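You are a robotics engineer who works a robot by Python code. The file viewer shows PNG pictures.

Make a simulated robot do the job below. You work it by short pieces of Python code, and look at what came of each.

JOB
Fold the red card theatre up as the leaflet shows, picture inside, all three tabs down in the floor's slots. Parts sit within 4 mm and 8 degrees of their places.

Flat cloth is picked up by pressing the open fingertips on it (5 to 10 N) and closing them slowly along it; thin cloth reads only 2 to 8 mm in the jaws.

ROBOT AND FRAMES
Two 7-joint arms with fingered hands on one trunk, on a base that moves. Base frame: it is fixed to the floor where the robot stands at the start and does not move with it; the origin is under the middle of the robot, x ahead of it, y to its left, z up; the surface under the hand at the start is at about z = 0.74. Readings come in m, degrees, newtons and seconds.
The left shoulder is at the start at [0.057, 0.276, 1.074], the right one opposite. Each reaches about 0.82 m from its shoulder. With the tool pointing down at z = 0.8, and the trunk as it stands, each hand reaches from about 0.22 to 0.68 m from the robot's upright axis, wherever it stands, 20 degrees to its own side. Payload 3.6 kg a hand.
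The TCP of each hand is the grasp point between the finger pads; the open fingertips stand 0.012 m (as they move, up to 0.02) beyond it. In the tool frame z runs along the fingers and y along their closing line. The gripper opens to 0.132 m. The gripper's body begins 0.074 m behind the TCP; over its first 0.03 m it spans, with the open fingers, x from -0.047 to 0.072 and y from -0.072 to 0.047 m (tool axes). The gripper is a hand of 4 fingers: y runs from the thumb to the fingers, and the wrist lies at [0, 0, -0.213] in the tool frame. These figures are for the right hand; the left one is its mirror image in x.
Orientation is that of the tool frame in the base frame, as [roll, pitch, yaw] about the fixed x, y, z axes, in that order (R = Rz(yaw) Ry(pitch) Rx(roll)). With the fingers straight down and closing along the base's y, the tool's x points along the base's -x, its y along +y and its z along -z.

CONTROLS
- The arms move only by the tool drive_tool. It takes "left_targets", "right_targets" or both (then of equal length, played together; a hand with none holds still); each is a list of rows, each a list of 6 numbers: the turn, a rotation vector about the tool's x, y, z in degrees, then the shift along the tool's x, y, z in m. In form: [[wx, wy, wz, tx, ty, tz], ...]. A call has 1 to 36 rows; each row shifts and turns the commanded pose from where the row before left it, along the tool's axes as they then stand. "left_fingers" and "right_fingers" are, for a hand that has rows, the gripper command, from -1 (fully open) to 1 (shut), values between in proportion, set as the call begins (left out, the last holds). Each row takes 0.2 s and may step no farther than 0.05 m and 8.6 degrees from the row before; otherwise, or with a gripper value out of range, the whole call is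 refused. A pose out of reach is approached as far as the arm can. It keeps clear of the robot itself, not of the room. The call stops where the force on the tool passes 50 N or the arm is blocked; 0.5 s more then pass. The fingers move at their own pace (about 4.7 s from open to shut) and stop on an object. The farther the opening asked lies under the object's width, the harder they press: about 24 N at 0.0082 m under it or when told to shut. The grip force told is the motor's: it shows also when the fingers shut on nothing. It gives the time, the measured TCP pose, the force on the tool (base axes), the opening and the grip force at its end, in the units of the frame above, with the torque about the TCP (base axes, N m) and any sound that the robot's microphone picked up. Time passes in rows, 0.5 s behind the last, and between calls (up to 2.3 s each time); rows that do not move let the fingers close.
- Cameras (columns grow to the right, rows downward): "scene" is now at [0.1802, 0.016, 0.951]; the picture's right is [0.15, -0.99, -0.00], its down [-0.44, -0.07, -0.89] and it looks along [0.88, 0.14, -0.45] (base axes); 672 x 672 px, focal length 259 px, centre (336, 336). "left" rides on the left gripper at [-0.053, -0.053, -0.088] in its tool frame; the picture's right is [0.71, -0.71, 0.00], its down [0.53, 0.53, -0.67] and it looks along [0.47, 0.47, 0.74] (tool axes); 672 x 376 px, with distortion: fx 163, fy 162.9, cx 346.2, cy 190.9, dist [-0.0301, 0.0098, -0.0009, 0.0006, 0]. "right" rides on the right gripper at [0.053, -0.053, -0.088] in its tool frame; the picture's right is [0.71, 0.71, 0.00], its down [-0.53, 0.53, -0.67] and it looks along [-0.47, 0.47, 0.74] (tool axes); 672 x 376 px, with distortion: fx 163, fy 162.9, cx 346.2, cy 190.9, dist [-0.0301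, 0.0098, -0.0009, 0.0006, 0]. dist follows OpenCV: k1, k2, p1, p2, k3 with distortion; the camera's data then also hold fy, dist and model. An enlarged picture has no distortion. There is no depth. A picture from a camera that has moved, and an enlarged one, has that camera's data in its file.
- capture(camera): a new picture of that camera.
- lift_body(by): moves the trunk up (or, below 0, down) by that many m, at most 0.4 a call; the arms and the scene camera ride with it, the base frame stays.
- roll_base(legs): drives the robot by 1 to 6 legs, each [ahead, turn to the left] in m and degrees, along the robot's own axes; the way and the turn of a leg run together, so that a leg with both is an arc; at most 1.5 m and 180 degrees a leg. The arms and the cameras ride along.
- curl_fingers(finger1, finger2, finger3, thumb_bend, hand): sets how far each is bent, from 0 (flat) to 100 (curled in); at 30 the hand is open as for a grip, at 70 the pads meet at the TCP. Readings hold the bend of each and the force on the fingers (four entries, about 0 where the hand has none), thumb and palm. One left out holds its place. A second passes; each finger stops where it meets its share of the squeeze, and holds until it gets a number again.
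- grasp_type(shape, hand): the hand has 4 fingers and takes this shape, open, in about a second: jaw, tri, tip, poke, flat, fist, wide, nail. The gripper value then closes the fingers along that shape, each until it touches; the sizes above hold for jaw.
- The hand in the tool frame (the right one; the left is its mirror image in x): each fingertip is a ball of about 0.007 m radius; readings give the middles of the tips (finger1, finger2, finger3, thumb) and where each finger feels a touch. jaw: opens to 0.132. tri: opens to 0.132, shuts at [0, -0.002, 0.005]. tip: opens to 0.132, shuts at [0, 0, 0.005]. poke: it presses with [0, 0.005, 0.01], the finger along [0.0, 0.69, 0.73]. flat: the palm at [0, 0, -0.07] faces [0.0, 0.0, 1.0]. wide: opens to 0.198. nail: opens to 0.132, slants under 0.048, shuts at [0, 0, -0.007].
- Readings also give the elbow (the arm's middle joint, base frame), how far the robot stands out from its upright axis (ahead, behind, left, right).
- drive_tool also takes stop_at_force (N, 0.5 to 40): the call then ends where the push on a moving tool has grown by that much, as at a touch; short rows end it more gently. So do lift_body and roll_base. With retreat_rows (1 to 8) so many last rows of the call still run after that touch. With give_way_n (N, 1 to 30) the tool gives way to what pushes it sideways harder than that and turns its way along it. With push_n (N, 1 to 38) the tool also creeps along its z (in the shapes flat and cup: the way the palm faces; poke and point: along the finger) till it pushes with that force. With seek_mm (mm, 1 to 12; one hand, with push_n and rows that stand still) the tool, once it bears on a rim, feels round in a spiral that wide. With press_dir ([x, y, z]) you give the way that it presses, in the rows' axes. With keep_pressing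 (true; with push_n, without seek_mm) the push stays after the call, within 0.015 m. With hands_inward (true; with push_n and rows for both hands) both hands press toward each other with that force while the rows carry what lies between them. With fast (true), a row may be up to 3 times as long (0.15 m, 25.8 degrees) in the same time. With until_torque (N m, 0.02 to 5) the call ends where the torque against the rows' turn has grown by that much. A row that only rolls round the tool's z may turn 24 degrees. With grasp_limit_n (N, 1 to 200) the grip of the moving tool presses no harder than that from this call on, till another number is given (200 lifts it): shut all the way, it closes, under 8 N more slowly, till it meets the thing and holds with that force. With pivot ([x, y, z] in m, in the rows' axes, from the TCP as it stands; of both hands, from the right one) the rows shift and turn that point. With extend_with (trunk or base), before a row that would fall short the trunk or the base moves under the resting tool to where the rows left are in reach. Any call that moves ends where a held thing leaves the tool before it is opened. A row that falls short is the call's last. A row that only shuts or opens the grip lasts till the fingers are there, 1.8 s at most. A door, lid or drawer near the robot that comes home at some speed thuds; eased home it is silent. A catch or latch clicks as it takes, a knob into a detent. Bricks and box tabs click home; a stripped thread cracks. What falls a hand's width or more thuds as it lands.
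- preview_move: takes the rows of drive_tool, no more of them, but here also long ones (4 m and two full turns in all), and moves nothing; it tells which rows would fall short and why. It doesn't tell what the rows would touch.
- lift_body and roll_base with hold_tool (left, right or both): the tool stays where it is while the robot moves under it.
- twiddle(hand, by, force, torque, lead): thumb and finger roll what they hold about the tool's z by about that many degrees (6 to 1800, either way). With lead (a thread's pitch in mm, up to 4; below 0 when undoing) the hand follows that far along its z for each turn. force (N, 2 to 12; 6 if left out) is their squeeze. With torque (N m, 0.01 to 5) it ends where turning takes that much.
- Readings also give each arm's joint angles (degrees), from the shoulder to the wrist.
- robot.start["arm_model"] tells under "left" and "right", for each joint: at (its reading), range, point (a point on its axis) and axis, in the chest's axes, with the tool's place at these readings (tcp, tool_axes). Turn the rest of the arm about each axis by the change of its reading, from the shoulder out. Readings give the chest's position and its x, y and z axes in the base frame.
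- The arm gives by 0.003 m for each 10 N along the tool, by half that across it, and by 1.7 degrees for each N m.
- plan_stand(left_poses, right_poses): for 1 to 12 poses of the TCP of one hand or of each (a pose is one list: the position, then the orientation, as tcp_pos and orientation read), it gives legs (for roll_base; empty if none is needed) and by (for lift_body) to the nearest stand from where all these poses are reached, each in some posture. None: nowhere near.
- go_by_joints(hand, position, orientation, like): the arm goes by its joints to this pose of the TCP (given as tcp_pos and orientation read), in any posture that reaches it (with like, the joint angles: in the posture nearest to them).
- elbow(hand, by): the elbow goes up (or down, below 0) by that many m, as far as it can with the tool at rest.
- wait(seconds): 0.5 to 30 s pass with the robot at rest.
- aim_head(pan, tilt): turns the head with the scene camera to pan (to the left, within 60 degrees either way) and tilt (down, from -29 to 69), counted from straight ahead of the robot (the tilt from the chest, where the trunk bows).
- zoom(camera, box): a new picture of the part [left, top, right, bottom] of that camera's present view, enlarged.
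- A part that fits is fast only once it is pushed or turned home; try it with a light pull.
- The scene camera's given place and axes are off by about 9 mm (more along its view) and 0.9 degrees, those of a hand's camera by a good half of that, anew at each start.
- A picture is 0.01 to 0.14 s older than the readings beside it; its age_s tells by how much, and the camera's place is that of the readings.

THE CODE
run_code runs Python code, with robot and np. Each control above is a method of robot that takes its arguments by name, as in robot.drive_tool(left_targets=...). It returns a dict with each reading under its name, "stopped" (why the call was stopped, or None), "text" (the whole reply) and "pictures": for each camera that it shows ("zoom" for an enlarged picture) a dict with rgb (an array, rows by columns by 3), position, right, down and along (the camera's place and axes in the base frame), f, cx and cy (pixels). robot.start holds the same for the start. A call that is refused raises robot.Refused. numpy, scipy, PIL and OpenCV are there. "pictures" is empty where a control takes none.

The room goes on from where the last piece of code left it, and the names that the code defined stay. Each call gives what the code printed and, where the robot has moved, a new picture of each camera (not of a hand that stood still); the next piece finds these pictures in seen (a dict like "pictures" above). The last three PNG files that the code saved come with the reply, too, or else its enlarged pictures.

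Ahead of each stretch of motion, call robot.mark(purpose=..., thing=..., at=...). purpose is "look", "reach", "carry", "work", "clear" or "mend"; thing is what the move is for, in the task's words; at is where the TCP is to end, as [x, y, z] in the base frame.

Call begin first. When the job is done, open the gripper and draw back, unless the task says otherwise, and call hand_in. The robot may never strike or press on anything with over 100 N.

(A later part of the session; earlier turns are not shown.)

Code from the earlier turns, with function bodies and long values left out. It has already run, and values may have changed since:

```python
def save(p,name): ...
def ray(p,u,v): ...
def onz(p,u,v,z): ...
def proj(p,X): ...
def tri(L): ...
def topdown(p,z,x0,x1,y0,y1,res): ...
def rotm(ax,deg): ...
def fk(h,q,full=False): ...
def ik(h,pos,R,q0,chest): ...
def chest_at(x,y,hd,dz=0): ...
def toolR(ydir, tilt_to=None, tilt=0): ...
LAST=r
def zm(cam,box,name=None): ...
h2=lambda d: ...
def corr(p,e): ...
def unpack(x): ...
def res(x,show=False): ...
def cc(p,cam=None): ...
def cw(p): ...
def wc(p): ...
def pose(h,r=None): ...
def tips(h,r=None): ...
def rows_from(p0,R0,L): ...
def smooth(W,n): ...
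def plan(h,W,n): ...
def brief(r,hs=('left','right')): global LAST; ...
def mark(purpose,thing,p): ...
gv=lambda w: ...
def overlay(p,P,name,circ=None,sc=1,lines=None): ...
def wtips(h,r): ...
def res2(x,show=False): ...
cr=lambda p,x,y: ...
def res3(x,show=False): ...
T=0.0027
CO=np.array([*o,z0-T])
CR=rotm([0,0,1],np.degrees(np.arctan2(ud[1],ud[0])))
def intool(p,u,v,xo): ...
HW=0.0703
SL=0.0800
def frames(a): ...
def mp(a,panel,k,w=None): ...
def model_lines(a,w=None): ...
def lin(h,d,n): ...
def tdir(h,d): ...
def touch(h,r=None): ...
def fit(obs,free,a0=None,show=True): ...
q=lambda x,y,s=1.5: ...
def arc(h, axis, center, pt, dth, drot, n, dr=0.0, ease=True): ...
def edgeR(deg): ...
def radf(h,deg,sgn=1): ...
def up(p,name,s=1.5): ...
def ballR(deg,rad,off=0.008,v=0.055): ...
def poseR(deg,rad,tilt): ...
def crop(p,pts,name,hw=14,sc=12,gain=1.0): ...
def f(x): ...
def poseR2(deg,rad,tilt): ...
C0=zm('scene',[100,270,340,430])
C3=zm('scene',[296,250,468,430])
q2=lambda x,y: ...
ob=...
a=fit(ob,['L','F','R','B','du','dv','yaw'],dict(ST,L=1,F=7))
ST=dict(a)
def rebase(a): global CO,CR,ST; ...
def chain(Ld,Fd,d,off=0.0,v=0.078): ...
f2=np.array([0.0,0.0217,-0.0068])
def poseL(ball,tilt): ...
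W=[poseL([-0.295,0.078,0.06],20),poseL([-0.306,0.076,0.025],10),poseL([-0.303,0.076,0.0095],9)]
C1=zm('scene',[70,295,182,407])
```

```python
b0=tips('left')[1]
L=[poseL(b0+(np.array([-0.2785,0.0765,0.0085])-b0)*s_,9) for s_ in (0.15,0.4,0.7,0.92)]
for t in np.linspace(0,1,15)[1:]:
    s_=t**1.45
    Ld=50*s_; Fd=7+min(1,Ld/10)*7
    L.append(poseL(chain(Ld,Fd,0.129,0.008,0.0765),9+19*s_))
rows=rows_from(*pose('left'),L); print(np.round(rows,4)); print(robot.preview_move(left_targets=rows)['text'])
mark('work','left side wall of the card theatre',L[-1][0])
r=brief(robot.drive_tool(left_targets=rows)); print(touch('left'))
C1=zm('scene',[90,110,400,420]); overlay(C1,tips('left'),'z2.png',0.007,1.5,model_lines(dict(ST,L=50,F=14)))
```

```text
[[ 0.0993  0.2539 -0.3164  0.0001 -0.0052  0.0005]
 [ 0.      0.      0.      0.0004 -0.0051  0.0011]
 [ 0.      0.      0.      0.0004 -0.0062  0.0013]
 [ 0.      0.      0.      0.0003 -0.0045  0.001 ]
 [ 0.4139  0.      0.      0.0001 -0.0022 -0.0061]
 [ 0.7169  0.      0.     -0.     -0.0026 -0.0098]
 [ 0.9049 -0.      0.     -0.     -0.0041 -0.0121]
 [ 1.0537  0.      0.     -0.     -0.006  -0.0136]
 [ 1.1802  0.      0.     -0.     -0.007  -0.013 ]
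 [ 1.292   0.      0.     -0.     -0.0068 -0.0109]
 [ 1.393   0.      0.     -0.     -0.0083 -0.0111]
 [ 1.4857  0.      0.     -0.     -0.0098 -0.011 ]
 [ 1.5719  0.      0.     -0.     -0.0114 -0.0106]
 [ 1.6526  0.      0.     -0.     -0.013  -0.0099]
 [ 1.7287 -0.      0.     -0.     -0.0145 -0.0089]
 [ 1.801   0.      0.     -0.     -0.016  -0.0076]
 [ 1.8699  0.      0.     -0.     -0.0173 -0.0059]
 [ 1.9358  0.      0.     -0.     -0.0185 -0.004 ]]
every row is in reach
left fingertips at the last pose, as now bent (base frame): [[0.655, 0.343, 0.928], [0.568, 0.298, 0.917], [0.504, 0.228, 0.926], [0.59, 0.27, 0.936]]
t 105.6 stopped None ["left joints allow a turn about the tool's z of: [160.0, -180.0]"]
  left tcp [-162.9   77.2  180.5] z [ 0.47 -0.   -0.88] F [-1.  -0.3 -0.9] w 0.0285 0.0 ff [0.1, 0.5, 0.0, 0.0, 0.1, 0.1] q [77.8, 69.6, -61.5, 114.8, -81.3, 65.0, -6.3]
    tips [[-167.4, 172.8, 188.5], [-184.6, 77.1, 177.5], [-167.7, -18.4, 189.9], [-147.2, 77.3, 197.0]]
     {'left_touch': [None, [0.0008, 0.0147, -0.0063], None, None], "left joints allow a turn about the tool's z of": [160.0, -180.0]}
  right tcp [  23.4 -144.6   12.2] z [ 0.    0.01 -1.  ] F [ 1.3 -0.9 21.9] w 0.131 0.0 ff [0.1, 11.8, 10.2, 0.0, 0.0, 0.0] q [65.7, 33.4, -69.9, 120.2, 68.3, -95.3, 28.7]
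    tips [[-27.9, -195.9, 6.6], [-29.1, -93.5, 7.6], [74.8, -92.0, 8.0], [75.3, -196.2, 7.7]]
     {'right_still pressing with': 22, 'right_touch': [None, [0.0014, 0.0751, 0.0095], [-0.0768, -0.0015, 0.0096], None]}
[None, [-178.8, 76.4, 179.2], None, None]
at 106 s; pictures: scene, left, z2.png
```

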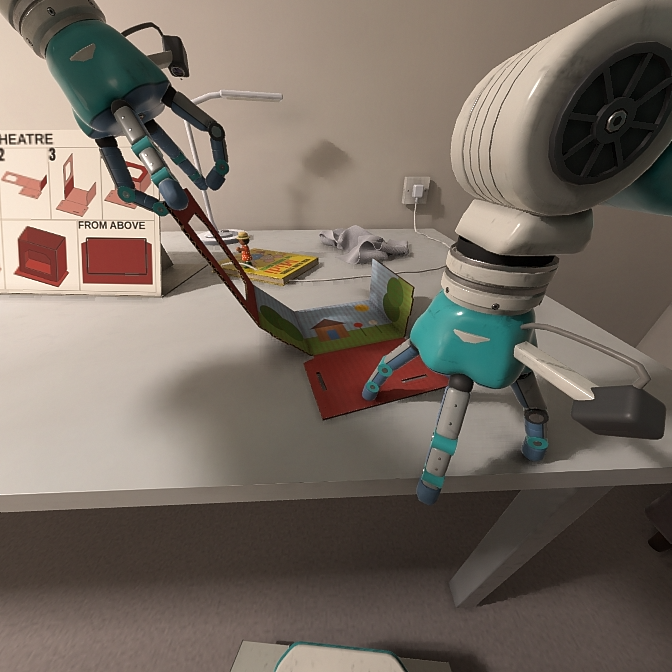

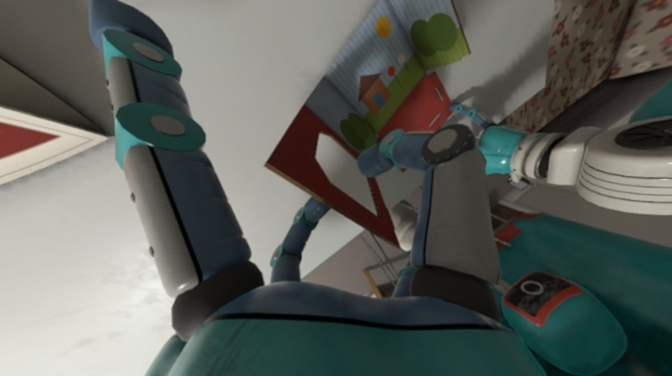

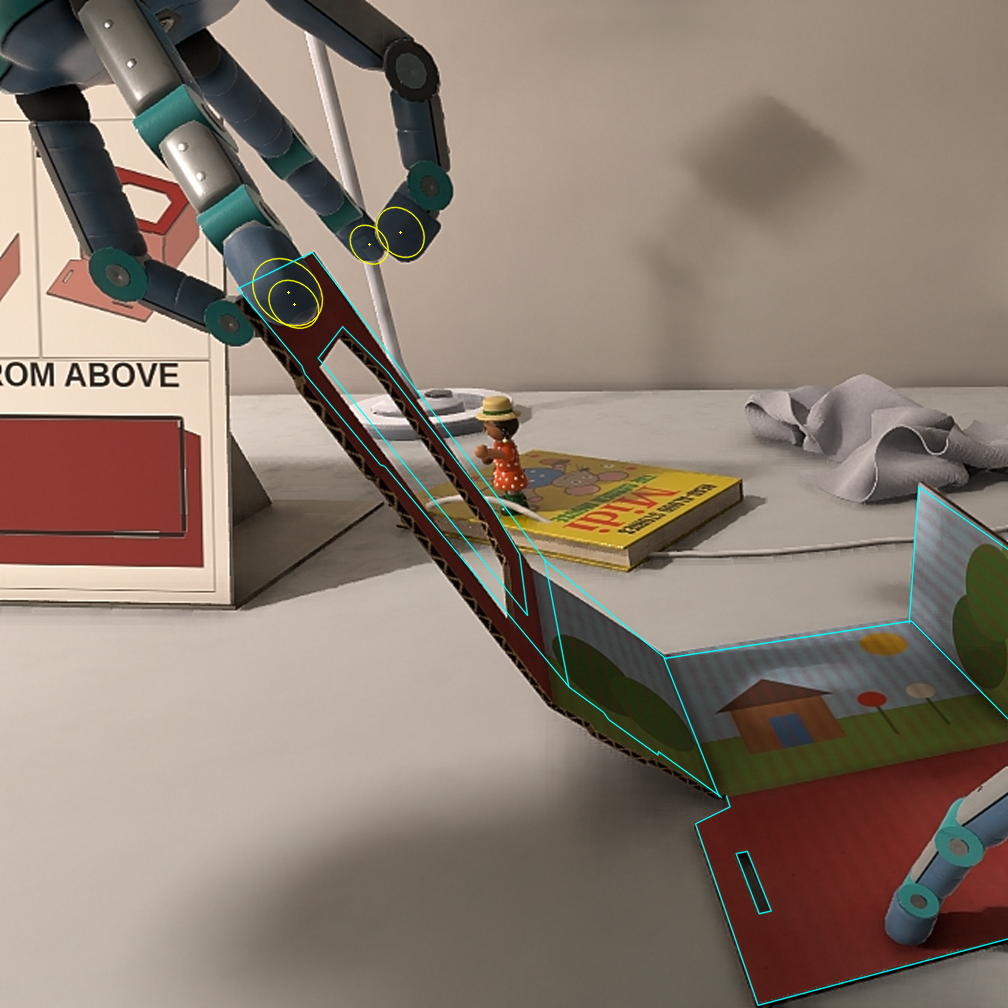

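```python
a=fit([(C1,'L','FcB',T,q(554,703)),(C1,'L','FcT',T,q(534,569)),(C1,'F','Ftop',T,q(311,253)),(C1,'G','flBL',T,q(696,824)),(C1,'G','flFL',T,q(758,1004))],['L','F','du','dv'],dict(ST,L=43,F=24))
def locate(a,b):
    a2=np.radians(a['L']+a['F']); r_=np.array(b)-chain(a['L'],a['F'],0)-[a.get('du',0),0,0]
    print('ball d,off',round(1000*r_@[-np.cos(a2),0,np.sin(a2)],1),round(1000*r_@[-np.sin(a2),0,-np.cos(a2)],1))
locate(a,tips('left')[1])
L=[]
for t in np.linspace(0,1,17)[1:]:
    s_=0.6*t+0.4*(3*t*t-2*t**3)
    Ld=a['L']+(115-a['L'])*s_; Fd=a['F']+(21-a['F'])*s_
    L.append(poseL(chain(Ld,Fd,0.131-0.009*s_,0.008,0.077+0.032*s_),28+26*s_**2))
rows=rows_from(*pose('left'),L); print(robot.preview_move(left_targets=rows)['text'])
mark('work','left side wall of the card theatre',L[-1][0])
r=brief(robot.drive_tool(left_targets=rows)); print(touch('left'))
C1=zm('scene',[220,140,480,400]); overlay(C1,tips('left'),'z2.png',0.007,1.5,model_lines(dict(ST,L=115,F=21)))
up(C1,'z3.png')
```

```text
{'L': 45.3, 'F': 21.12, 'du': -0.29, 'dv': -0.65} res [0.5, -2.1, -0.0, 0.4, 1.6, 3.1, -1.2, -0.1, -0.8, 1.5]
ball d,off 132.4 5.2
every row is in reach
left fingertips at the last pose, as now bent (base frame): [[0.815, 0.184, 0.924], [0.733, 0.135, 0.905], [0.662, 0.069, 0.924], [0.747, 0.115, 0.939]]
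t 109.4 stopped None ["left joints allow a turn about the tool's z of: [160.0, -180.0]"]
  left tcp [ 63.6 109.3 176.4] z [ 0.81  0.01 -0.59] F [-0.1  1.1 -0.5] w 0.0285 0.0 ff [0.2, 0.5, 0.0, 0.1, 0.0, 0.1] q [76.8, 37.0, -60.5, 85.5, -93.0, 42.5, -9.6]
    tips [[55.2, 204.9, 182.1], [45.4, 109.2, 164.2], [56.2, 13.4, 180.6], [70.4, 109.4, 198.2]]
     {'left_touch': [None, [0.0004, 0.0224, 0.0005], None, None], "left joints allow a turn about the tool's z of": [160.0, -180.0]}
  right tcp [  23.3 -144.7   12.3] z [ 0.    0.01 -1.  ] F [ 1.2 -1.4 22.3] w 0.1311 0.1 ff [0.1, 9.9, 12.2, 0.0, 0.1, 0.0] q [65.6, 33.5, -69.9, 120.2, 68.3, -95.3, 28.6]
    tips [[-28.0, -195.9, 6.7], [-29.2, -93.6, 7.7], [74.8, -92.1, 8.1], [75.2, -196.3, 7.8]]
     {'right_still pressing with': 22, 'right_touch': [None, [0.0005, 0.0758, 0.0099], [-0.0764, -0.0005, 0.0102], None]}
[None, [50.9, 108.9, 158.0], None, None]
at 109 s; pictures: scene, left, z2.png, z3.png
```

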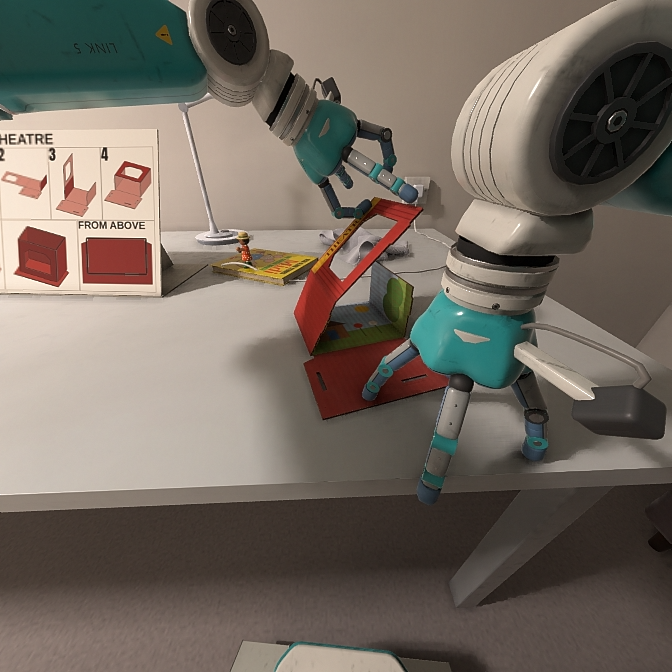

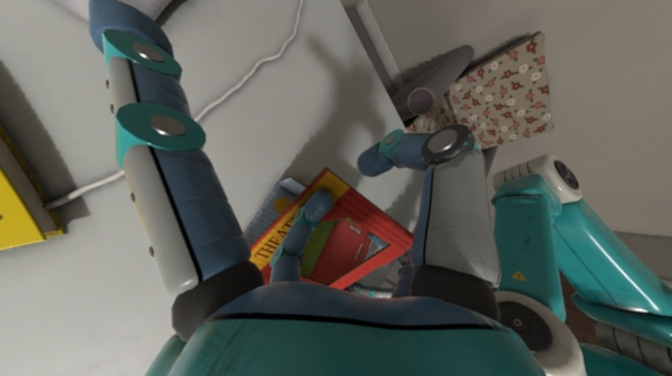

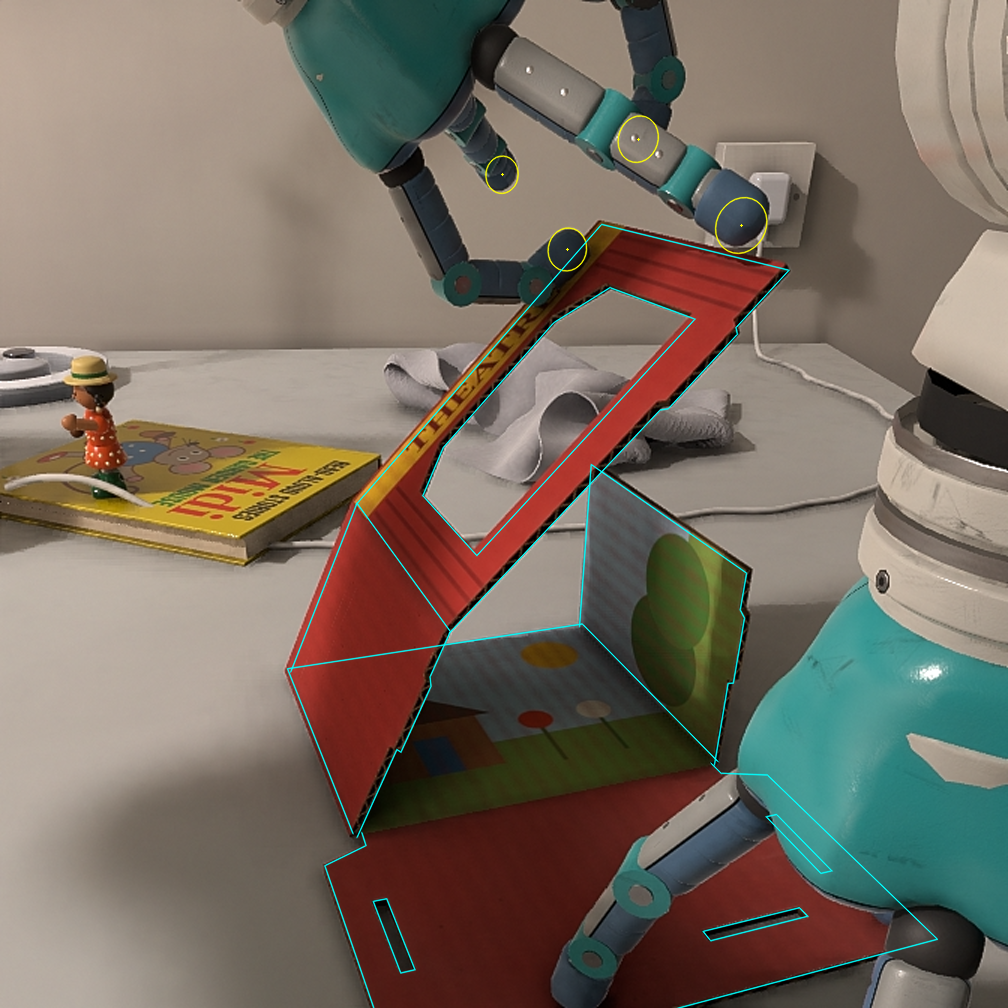

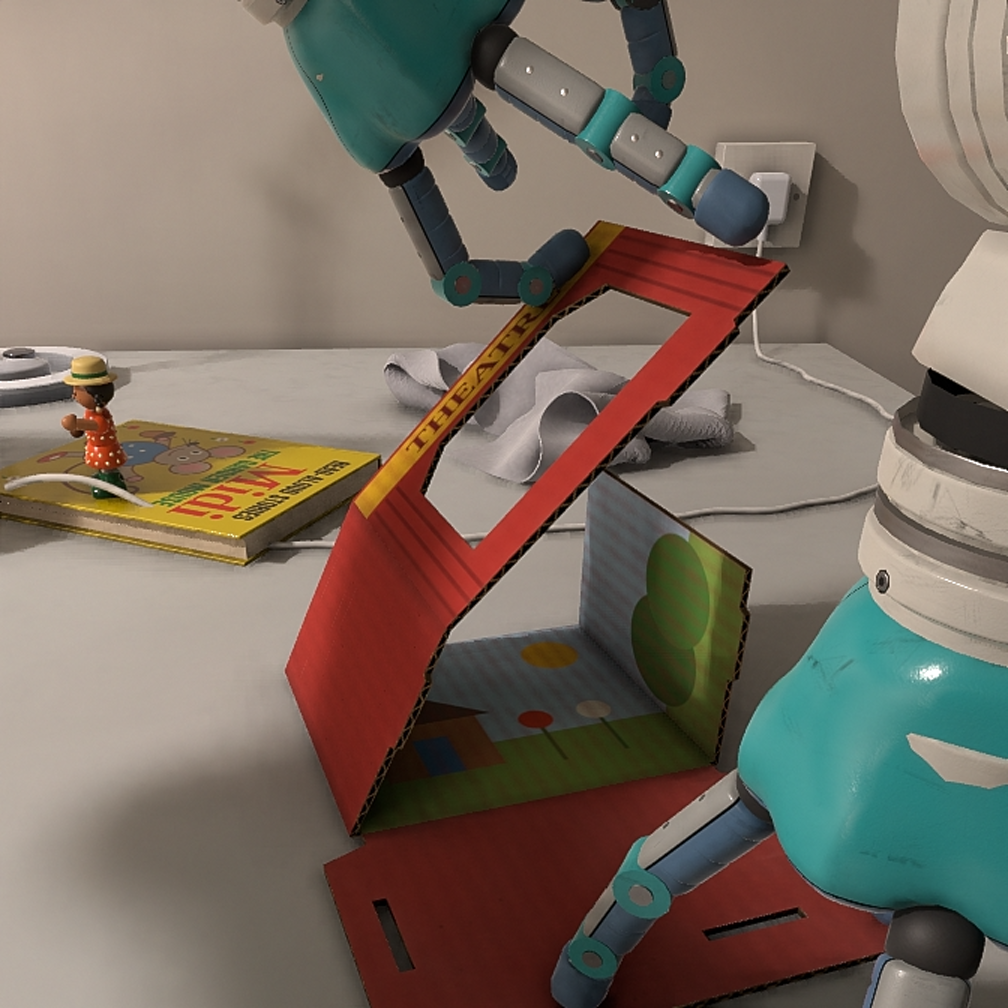

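```python
L=[]
for t in np.linspace(0,1,19)[1:]:
    s_=0.6*t+0.4*(3*t*t-2*t**3)
    sd=min(1,s_/0.8); sv=np.clip((s_-0.7)/0.3,0,1)
    Ld=115+20*s_; Fd=22-8*sd**2
    L.append(poseL(chain(Ld,Fd,0.122-0.113*sd,0.0085,0.109-0.045*sv),189-Ld-Fd))
rows=rows_from(*pose('left'),L); print(robot.preview_move(left_targets=rows)['text'])
mark('work','left side wall of the card theatre',L[-1][0])
r=brief(robot.drive_tool(left_targets=rows)); print(touch('left'))
C1=zm('scene',[270,190,470,390]); overlay(C1,tips('left'),'z2.png',0.007,1.5,model_lines(dict(ST,L=135,F=14)))
up(C1,'z3.png',2)
```

```text
every row is in reach
left fingertips at the last pose, as now bent (base frame): [[0.749, 0.197, 0.827], [0.663, 0.152, 0.812], [0.595, 0.082, 0.828], [0.682, 0.126, 0.839]]
t 113.3 stopped None ["left joints allow a turn about the tool's z of: [170.0, -210.0]"]
  left tcp [ 9.8 62.6 79.5] z [ 0.65 -0.   -0.76] F [-0.1  1.5  0.5] w 0.0283 0.0 ff [0.1, 0.7, 0.1, 0.1, 0.0, 0.0] q [73.4, 40.9, -69.7, 97.0, -103.0, 46.9, 2.3]
    tips [[3.4, 158.2, 86.1], [-10.8, 62.5, 72.0], [3.2, -33.3, 86.3], [21.6, 62.8, 99.0]]
     {'left_touch': [None, [0.0003, 0.0214, 0.0006], None, None], "left joints allow a turn about the tool's z of": [170.0, -210.0]}
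  right tcp [  23.2 -144.7   12.2] z [ 0.    0.01 -1.  ] F [ 1.  -0.7 22. ] w 0.1311 0.1 ff [0.0, 10.8, 11.4, 0.0, 0.0, 0.1] q [65.6, 33.4, -70.0, 120.1, 68.2, -95.2, 28.6]
    tips [[-28.1, -195.9, 6.6], [-29.2, -93.6, 7.6], [74.7, -92.0, 8.0], [75.1, -196.2, 7.7]]
     {'right_still pressing with': 22, 'right_touch': [None, [0.0003, 0.0761, 0.0092], [-0.0759, -0.0016, 0.0097], None]}
[None, [-6.2, 62.2, 65.3], None, None]
at 113 s; pictures: scene, left, z2.png, z3.png
```

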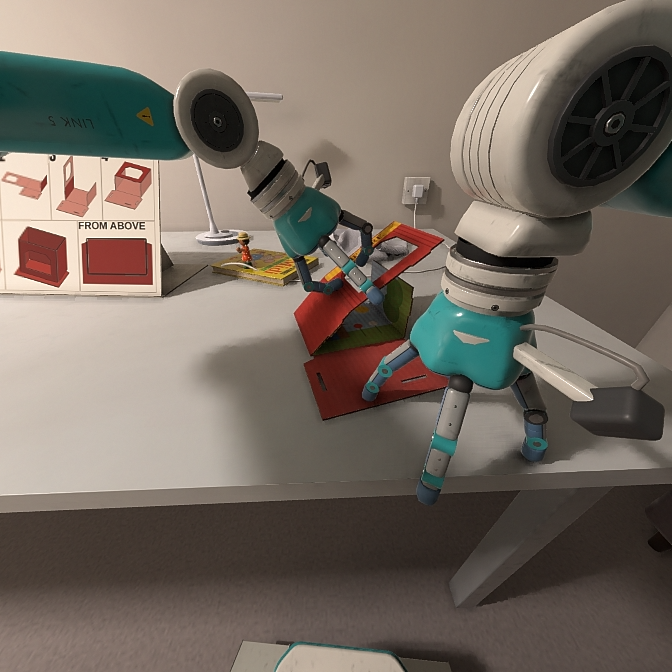

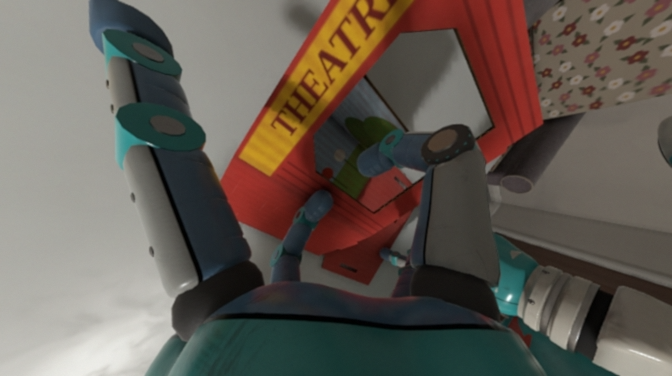

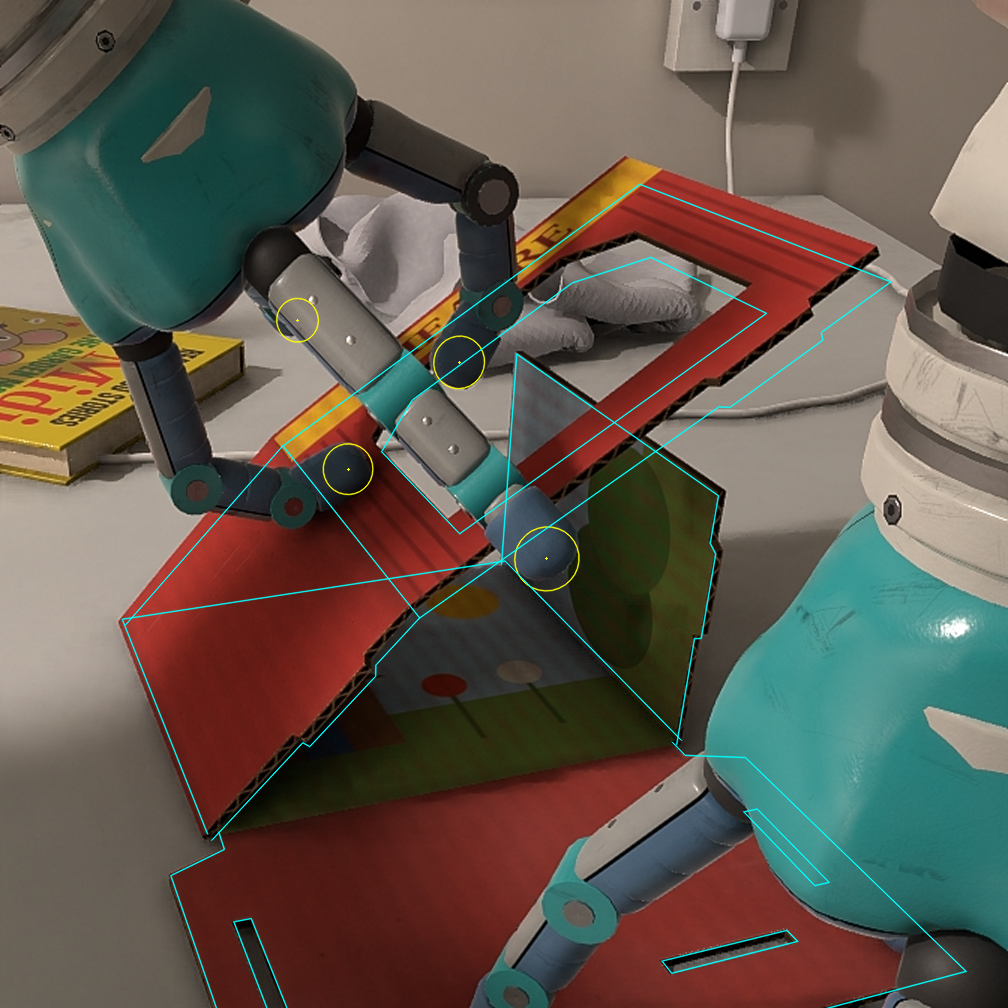

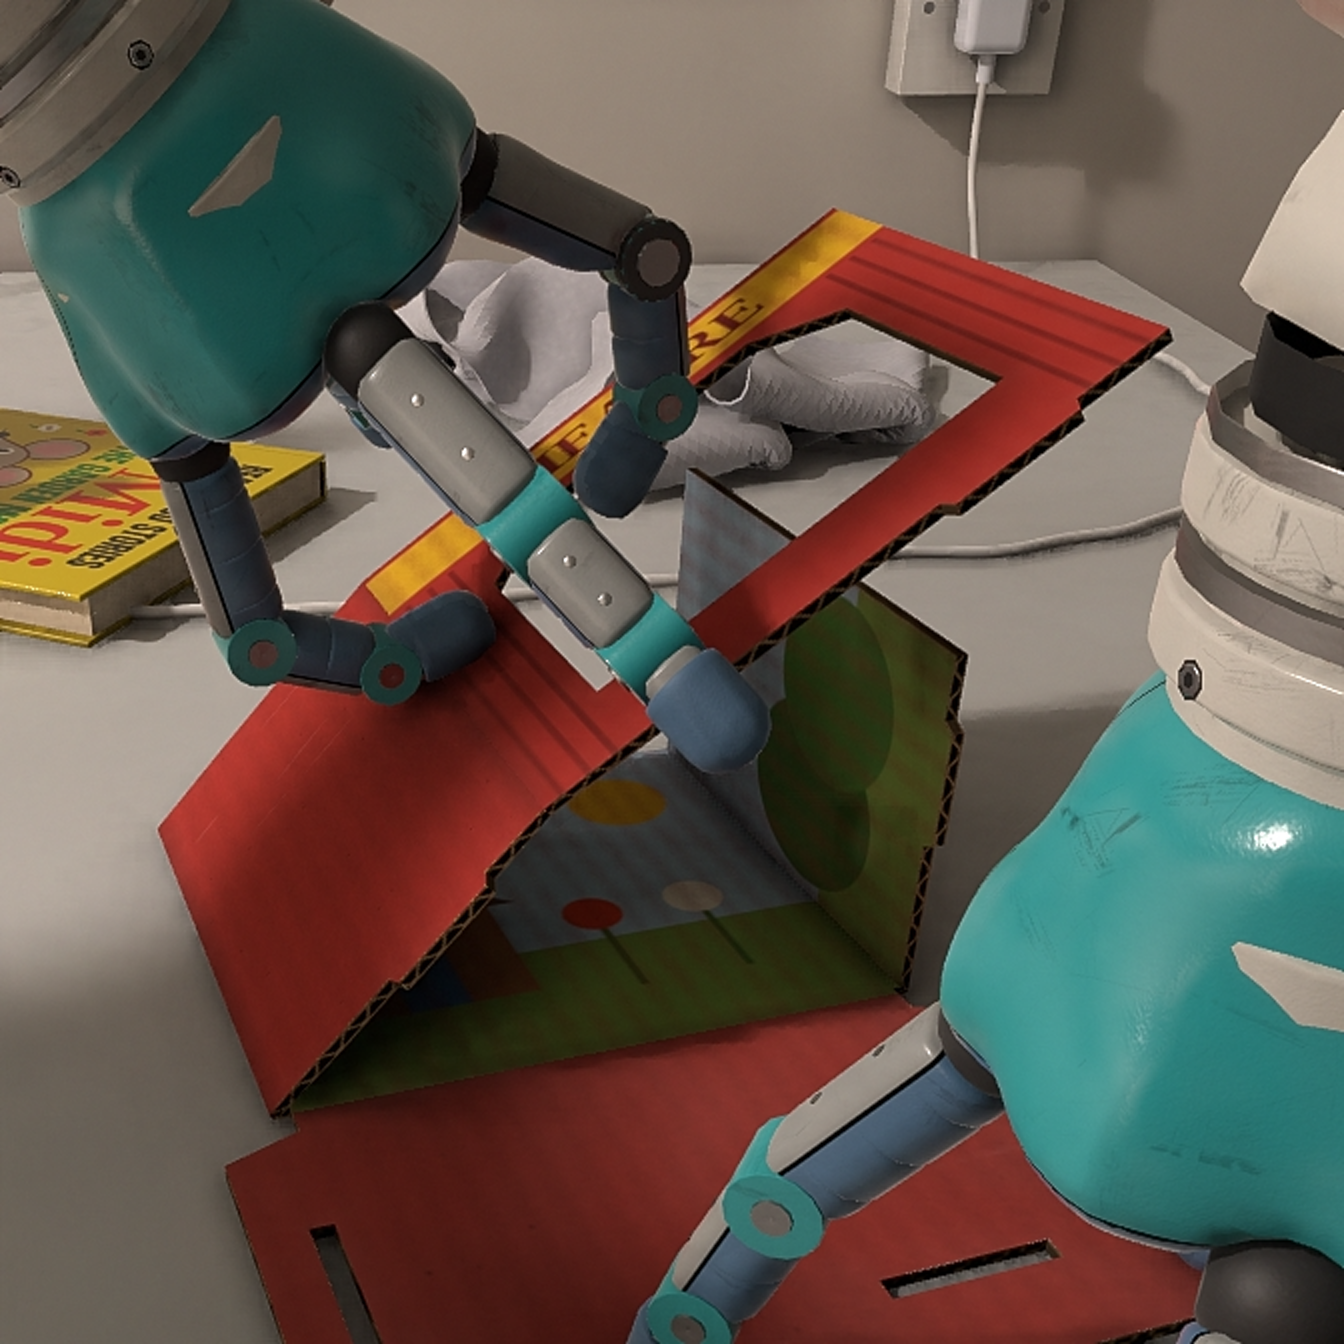

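```python
ob=[(C1,'F','Fbot',0,q2(1168,327)),(C1,'F','Fbot',T,q2(1173,339)),(C1,'F','Ftop',0,q2(833,209)),(C1,'L','FcT',0,q2(362,583)),(C1,'L','LcT',0,q2(158,830)),(C1,'G','flBL',T,q2(225,1167)),(C1,'G','sL1',T,q2(310,1229)),(C1,'G','sF1',T,q2(880,1280)),(C1,'R','Rbot',0,q2(967,655)),(C1,'R','Rtop',T,q2(687,470)),(C1,'L','tL4',0,q2(391,980))]
a=fit(ob,['L','F','R','du','dv','yaw'],dict(ST,L=134,F=12)); locate(a,tips('left')[1])
for Ld in (134,140,142,143,144,145):
    a2=np.radians(Ld+a['F']); r_=np.array([HW-0.00135,0,0.0792])-chain(Ld,a['F'],0)
    print(Ld,-(r_@[-np.sin(a2),0,-np.cos(a2)])*1000-1.35)
```

```text
{'L': 133.97, 'F': 12.47, 'R': 90.1, 'du': -0.17, 'dv': 0.15, 'yaw': 0.1} res [0.3, 0.4, -0.1, 0.5, -0.3, -1.0, 0.2, 0.1, -0.7, -1.6, 0.5, -0.3, 0.0, -0.5, 0.4, -0.2, 0.5, 1.3, -0.3, 0.3, -0.8, 0.6]
ball d,off 10.6 8.6
134 27.946164929381954
140 11.251848488026134
142 5.689418288749632
143 2.9124564946942244
144 0.13945840688444955
145 -2.628731292599519
at 113 s; pictures: none, as the robot has not moved
```

```python
def intoolL(p,u,v,xo):
    pp,R=pose('left'); o_,d=ray(cc(p),u,v); o_=R.T@(wc(o_)-pp); d=R.T@CR.T@d; return ((o_+d*(xo-o_[0])/d[0])*1000).round(1)
for n,(u,v),xo in [('f2 dip',(392,678),.008),('f2 pip',(262,654),.009),('f2 ball',(462,622),0),('th dip',(668,407),.008),('th pip',(657,258),.009),('th ball',(611,482),0)]: print(n,intoolL(C1,*q2(u,v),xo))
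b0=tips('left')[1]; off0=b0-chain(133.97,12.47,0.0106,0.0086,0.0625); print(off0)
L=[poseL(chain(Ld,12.5,0.0106,0.0086,0.062)+off0,186-Ld-12.5) for Ld in (136,139,141,141.8,141.8,141.8)]
mark('work','left side wall of the card theatre',L[-1][0])
r=brief(robot.drive_tool(left_targets=rows_from(*pose('left'),L)),['left'])
C2=zm('scene',[270,190,470,390]); overlay(C2,tips('left'),'z1.png',0.007,1.5,model_lines(dict(ST,L=142,F=12.5)))
f2o=f2.copy(); f2n=np.array([0,0.0137,-0.007]); L=[]
for i,t in enumerate(np.linspace(0,1,11)[1:]):
    s_=0.4*t+0.6*(3*t*t-2*t**3); f2=f2o+(f2n-f2o)*min(1,(i+1)/3)
    Ld=142-47*s_; Fd=12.5-1.5*s_
    L.append(poseL(chain(Ld,Fd,0.0106+0.004*s_,0.0082,0.060),31.5+21.5*s_))
mark('work','left side wall of the card theatre',L[-1][0])
r=brief(robot.drive_tool(left_targets=rows_from(*pose('left'),L),left_fingers=gv(0.0135)),['left']); print(touch('left'),LAST['left_fingertips'])
C1=zm('scene',[205,140,435,370]); overlay(C1,tips('left'),'z2.png',0.007,1.5,model_lines(dict(ST,L=95,F=11)))
up(C1,'z3.png',2)
```

```text
f2 dip [  8.   38.6 -14.4]
f2 pip [  9.   53.3 -39.1]
f2 ball [ 0.  20.4 -8. ]
th dip [  8.  -38.6 -14.8]
th pip [  9.  -53.3 -39.7]
th ball [  0.  -21.6  -7.3]
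[-0.0001 -0.      0.    ]
t 114.6 stopped None ["left joints allow a turn about the tool's z of: [170.0, -200.0]"]
  left tcp [20.3 64.2 69.3] z [ 0.52  0.   -0.85] F [1.  0.5 0.9] w 0.0276 0.0 ff [0.0, 0.6, 0.0, 0.1, 0.0, 0.0] q [78.1, 35.5, -72.3, 90.4, -100.6, 54.7, 2.3]
    tips [[15.1, 159.8, 77.5], [-0.4, 63.8, 64.2], [14.6, -31.7, 76.4], [34.9, 64.2, 86.7]]
     {'left_mean force': [-0.09, 0.36, 0.13], 'left_touch': [None, [-0.0001, 0.0213, -0.0001], None, None], "left joints allow a turn about the tool's z of": [170.0, -200.0]}
t 117.1 stopped None ["left joints allow a turn about the tool's z of: [250.0, -210.0]"]
  left tcp [-52.3  59.4 104.2] z [ 0.8   0.01 -0.6 ] F [-0.8 -0.2  0.1] w 0.0136 0.1 ff [0.0, 0.2, 0.0, 0.0, 0.0, 0.1] q [62.5, 55.5, -64.1, 111.7, -103.8, 34.3, -0.8]
    tips [[-60.6, 155.0, 109.7], [-66.0, 59.6, 98.1], [-57.2, -34.1, 107.2], [-49.4, 59.1, 119.8]]
     {"left joints allow a turn about the tool's z of": [250.0, -210.0]}
[] [[-0.0956, 0.0004, -0.0094], [-0.0003, 0.0131, -0.0072], [0.0935, 0.0008, -0.0062], [0.0003, -0.0142, -0.007]]
at 117 s; pictures: scene, left, z1.png, z2.png, z3.png
```

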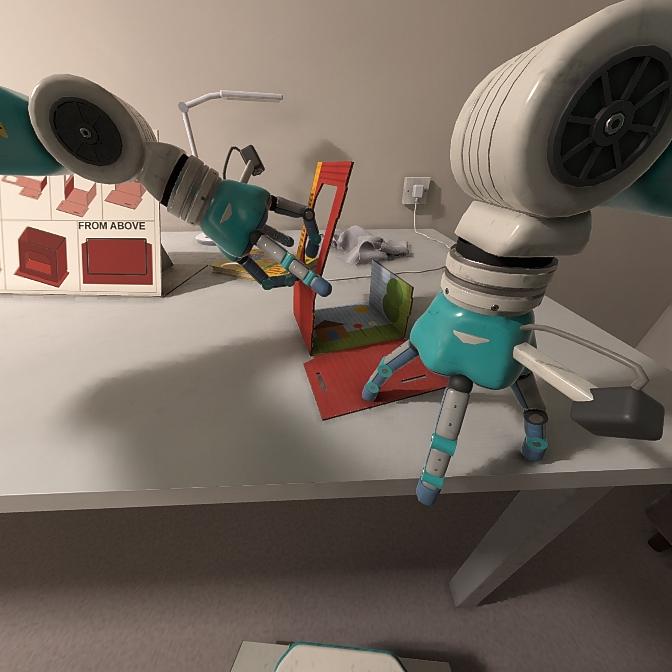

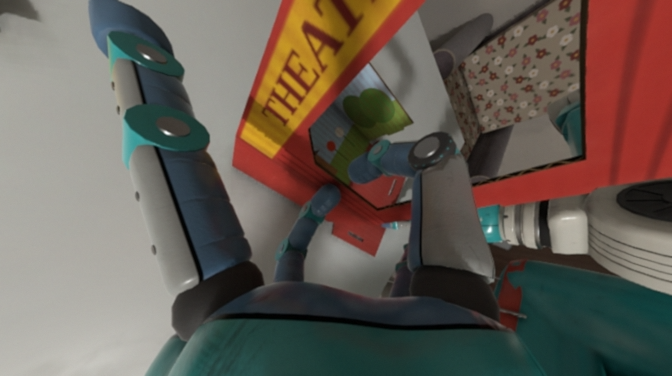

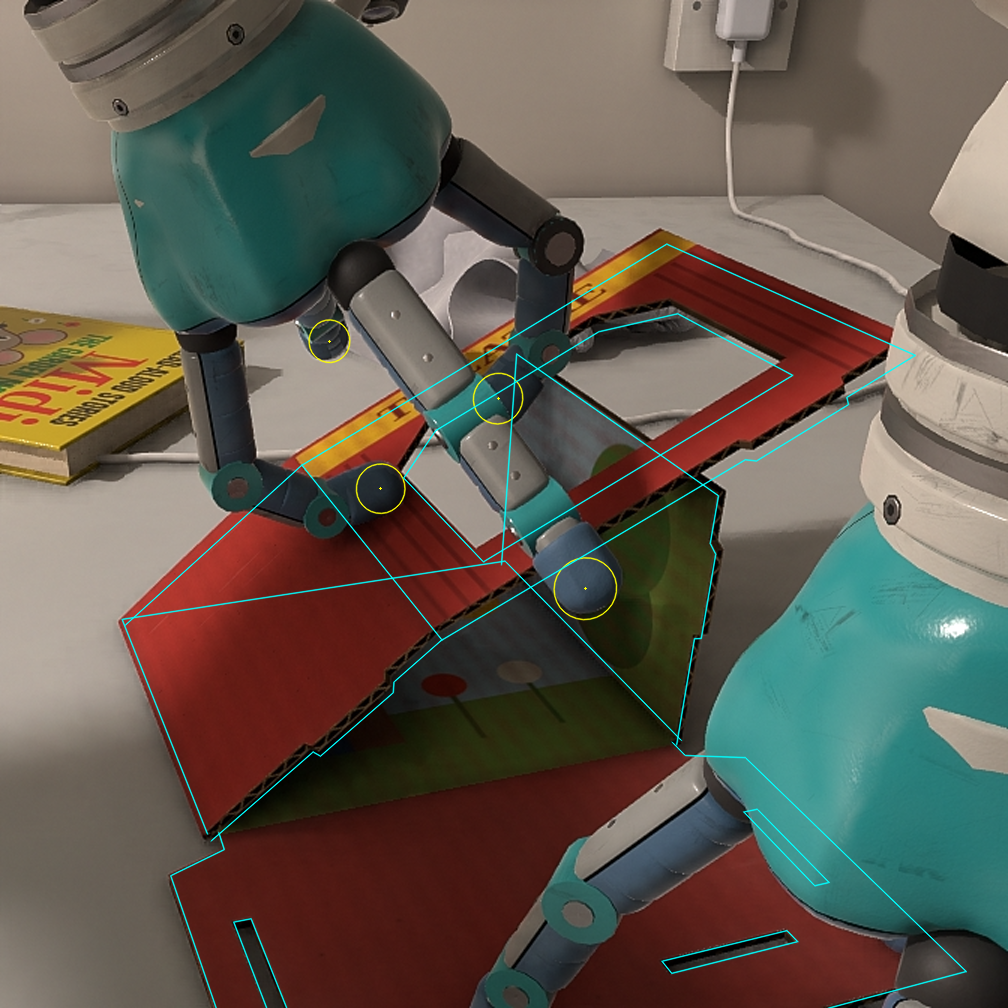

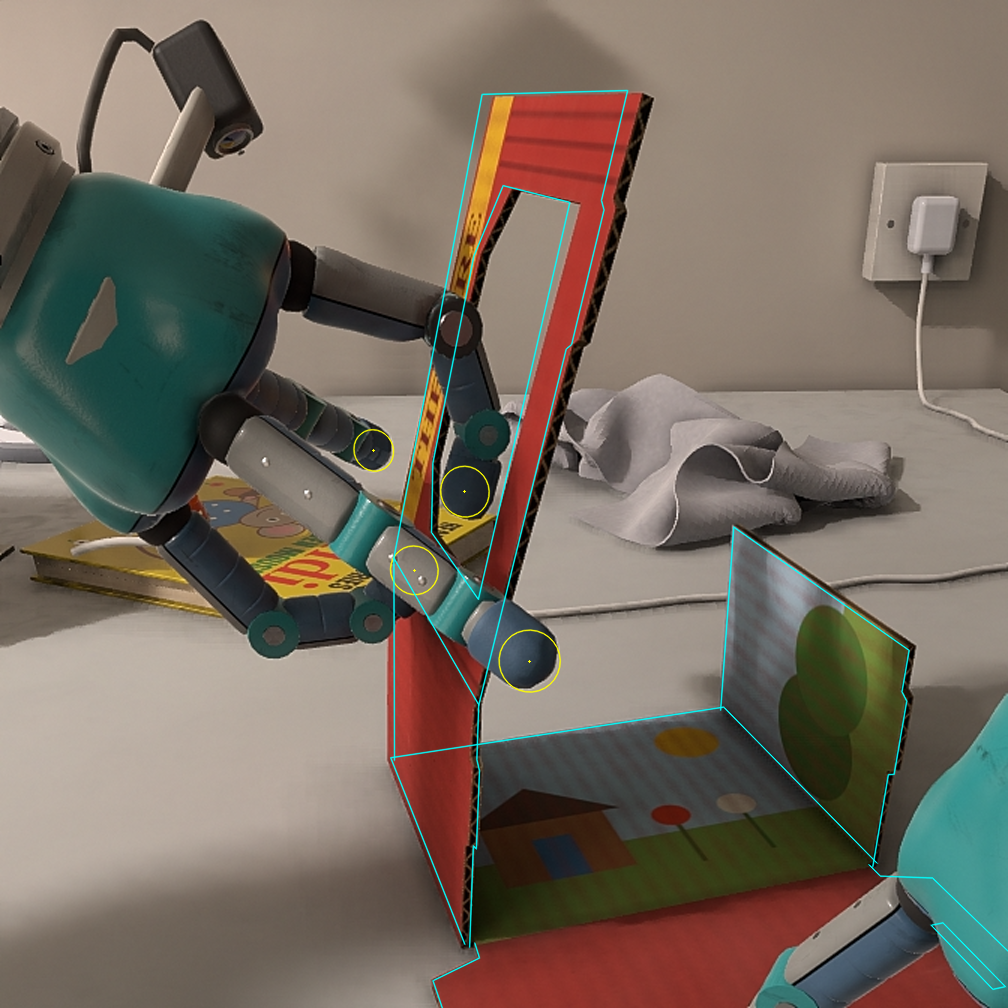

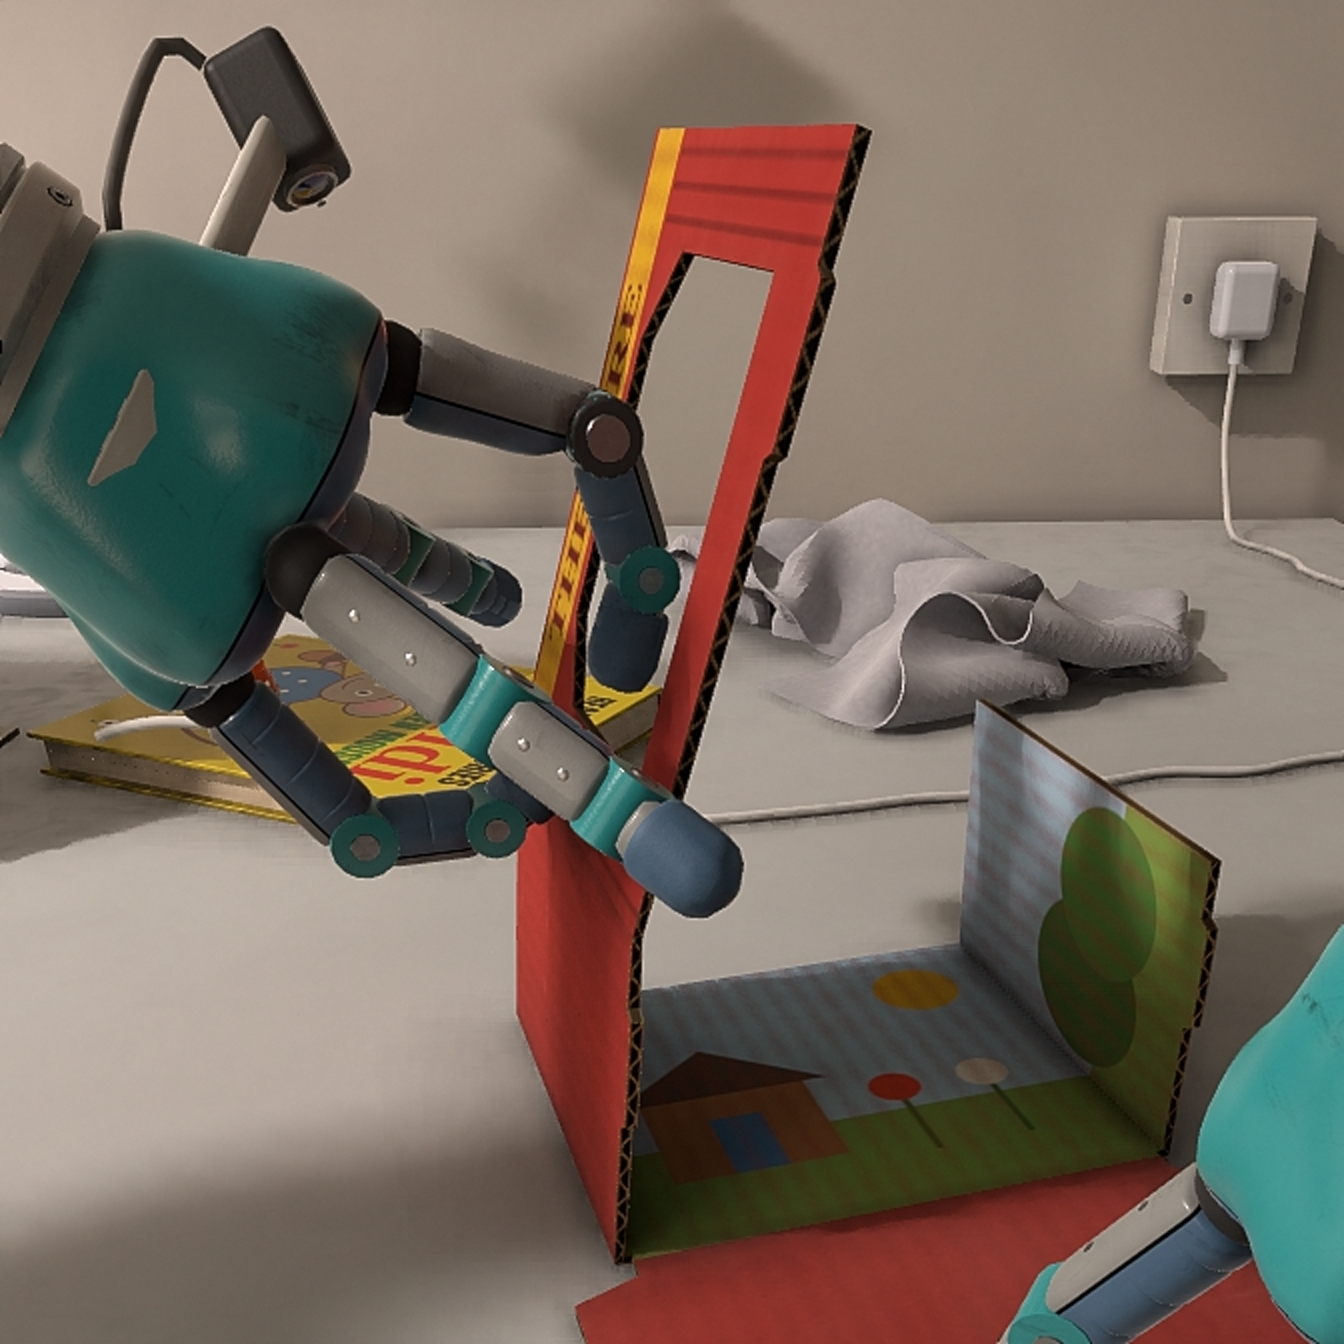

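```python
ob=[(C1,'F','Fbot',0,q2(857,124)),(C1,'F','Fbot',T,q2(871,129)),(C1,'F','Ftop',0,q2(657,128)),(C1,'L','LcT',0,q2(517,1014)),(C1,'G','flBL',T,q2(575,1308)),(C1,'R','Rbot',0,q2(1221,861)),(C1,'R','Rtop',T,q2(977,702)),(C1,'L','tL4',0,q2(621,1129)),(C1,'L','tL1',0,q2(627,1008))]
a=fit(ob,['L','F','R','du','dv'],dict(ST,L=95,F=12)); locate(a,tips('left')[1])
for n,(u,v),xo in [('f2 dip',(496,831),.008),('f2 pip',(365,847),.009),('th dip',(650,580),.008),('th pip',(607,434),.009),('th ball',(622,655),0)]: print(n,intoolL(C1,*q2(u,v),xo))
f2=np.array([0,0.0135,-0.0072])
Fd=a['F']
W=[poseL(chain(94,Fd,0.024,0.0075,0.059),47),poseL(chain(92,Fd,0.0295,0.003,0.059),42),poseL(chain(91,Fd,0.0325,-0.0015,0.059),143-91-Fd)]
mark('work','front of the card theatre',W[-1][0])
r=brief(robot.drive_tool(left_targets=plan('left',W,8)),['left']); print(touch('left'),LAST['left_fingertips'])
C1=zm('scene',[205,140,435,370]); overlay(C1,tips('left'),'z2.png',0.007,1.5,model_lines(dict(ST,L=91,F=Fd)))
up(C1,'z3.png',2)
C2=zm('left',[260,120,420,260],'z1.png')
```

```text
{'L': 96.3, 'F': 11.52, 'R': 90.13, 'du': 0.01, 'dv': 0.24} res [-0.6, 0.4, -0.0, 1.1, -0.1, 0.2, -0.8, -0.4, 0.5, -1.1, 0.2, 1.5, 0.0, -0.3, 0.1, -1.0, 0.7, 1.8]
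ball d,off 15.0 9.5
f2 dip [  8.   31.5 -12.2]
f2 pip [  9.   48.1 -35.2]
th dip [  8.  -31.2 -12.5]
th pip [  9.  -49.3 -35.6]
th ball [  0.  -14.5  -6.2]
t 119.2 stopped None ["left joints allow a turn about the tool's z of: [170.0, -170.0]"]
  left tcp [-45.5  58.5 114.8] z [ 0.65 -0.   -0.76] F [-0.3  0.1 -0.6] w 0.0135 0.1 ff [0.0, 0.5, 0.0, 0.0, 0.0, 0.1] q [72.3, 51.9, -66.4, 108.3, -99.5, 48.9, 2.7]
    tips [[-51.6, 154.2, 121.6], [-60.1, 58.9, 111.8], [-50.4, -35.0, 119.2], [-39.2, 58.2, 129.4]]
     {'left_touch': [None, [-0.0005, 0.0209, -0.002], None, None], "left joints allow a turn about the tool's z of": [170.0, -170.0]}
[None, [-62.7, 59.1, 102.8], None, None] [[-0.0956, 0.0004, -0.0094], [-0.0003, 0.0131, -0.0072], [0.0935, 0.0008, -0.0062], [0.0003, -0.0142, -0.007]]
at 119 s; pictures: scene, left, z2.png, z3.png, z1.png
```

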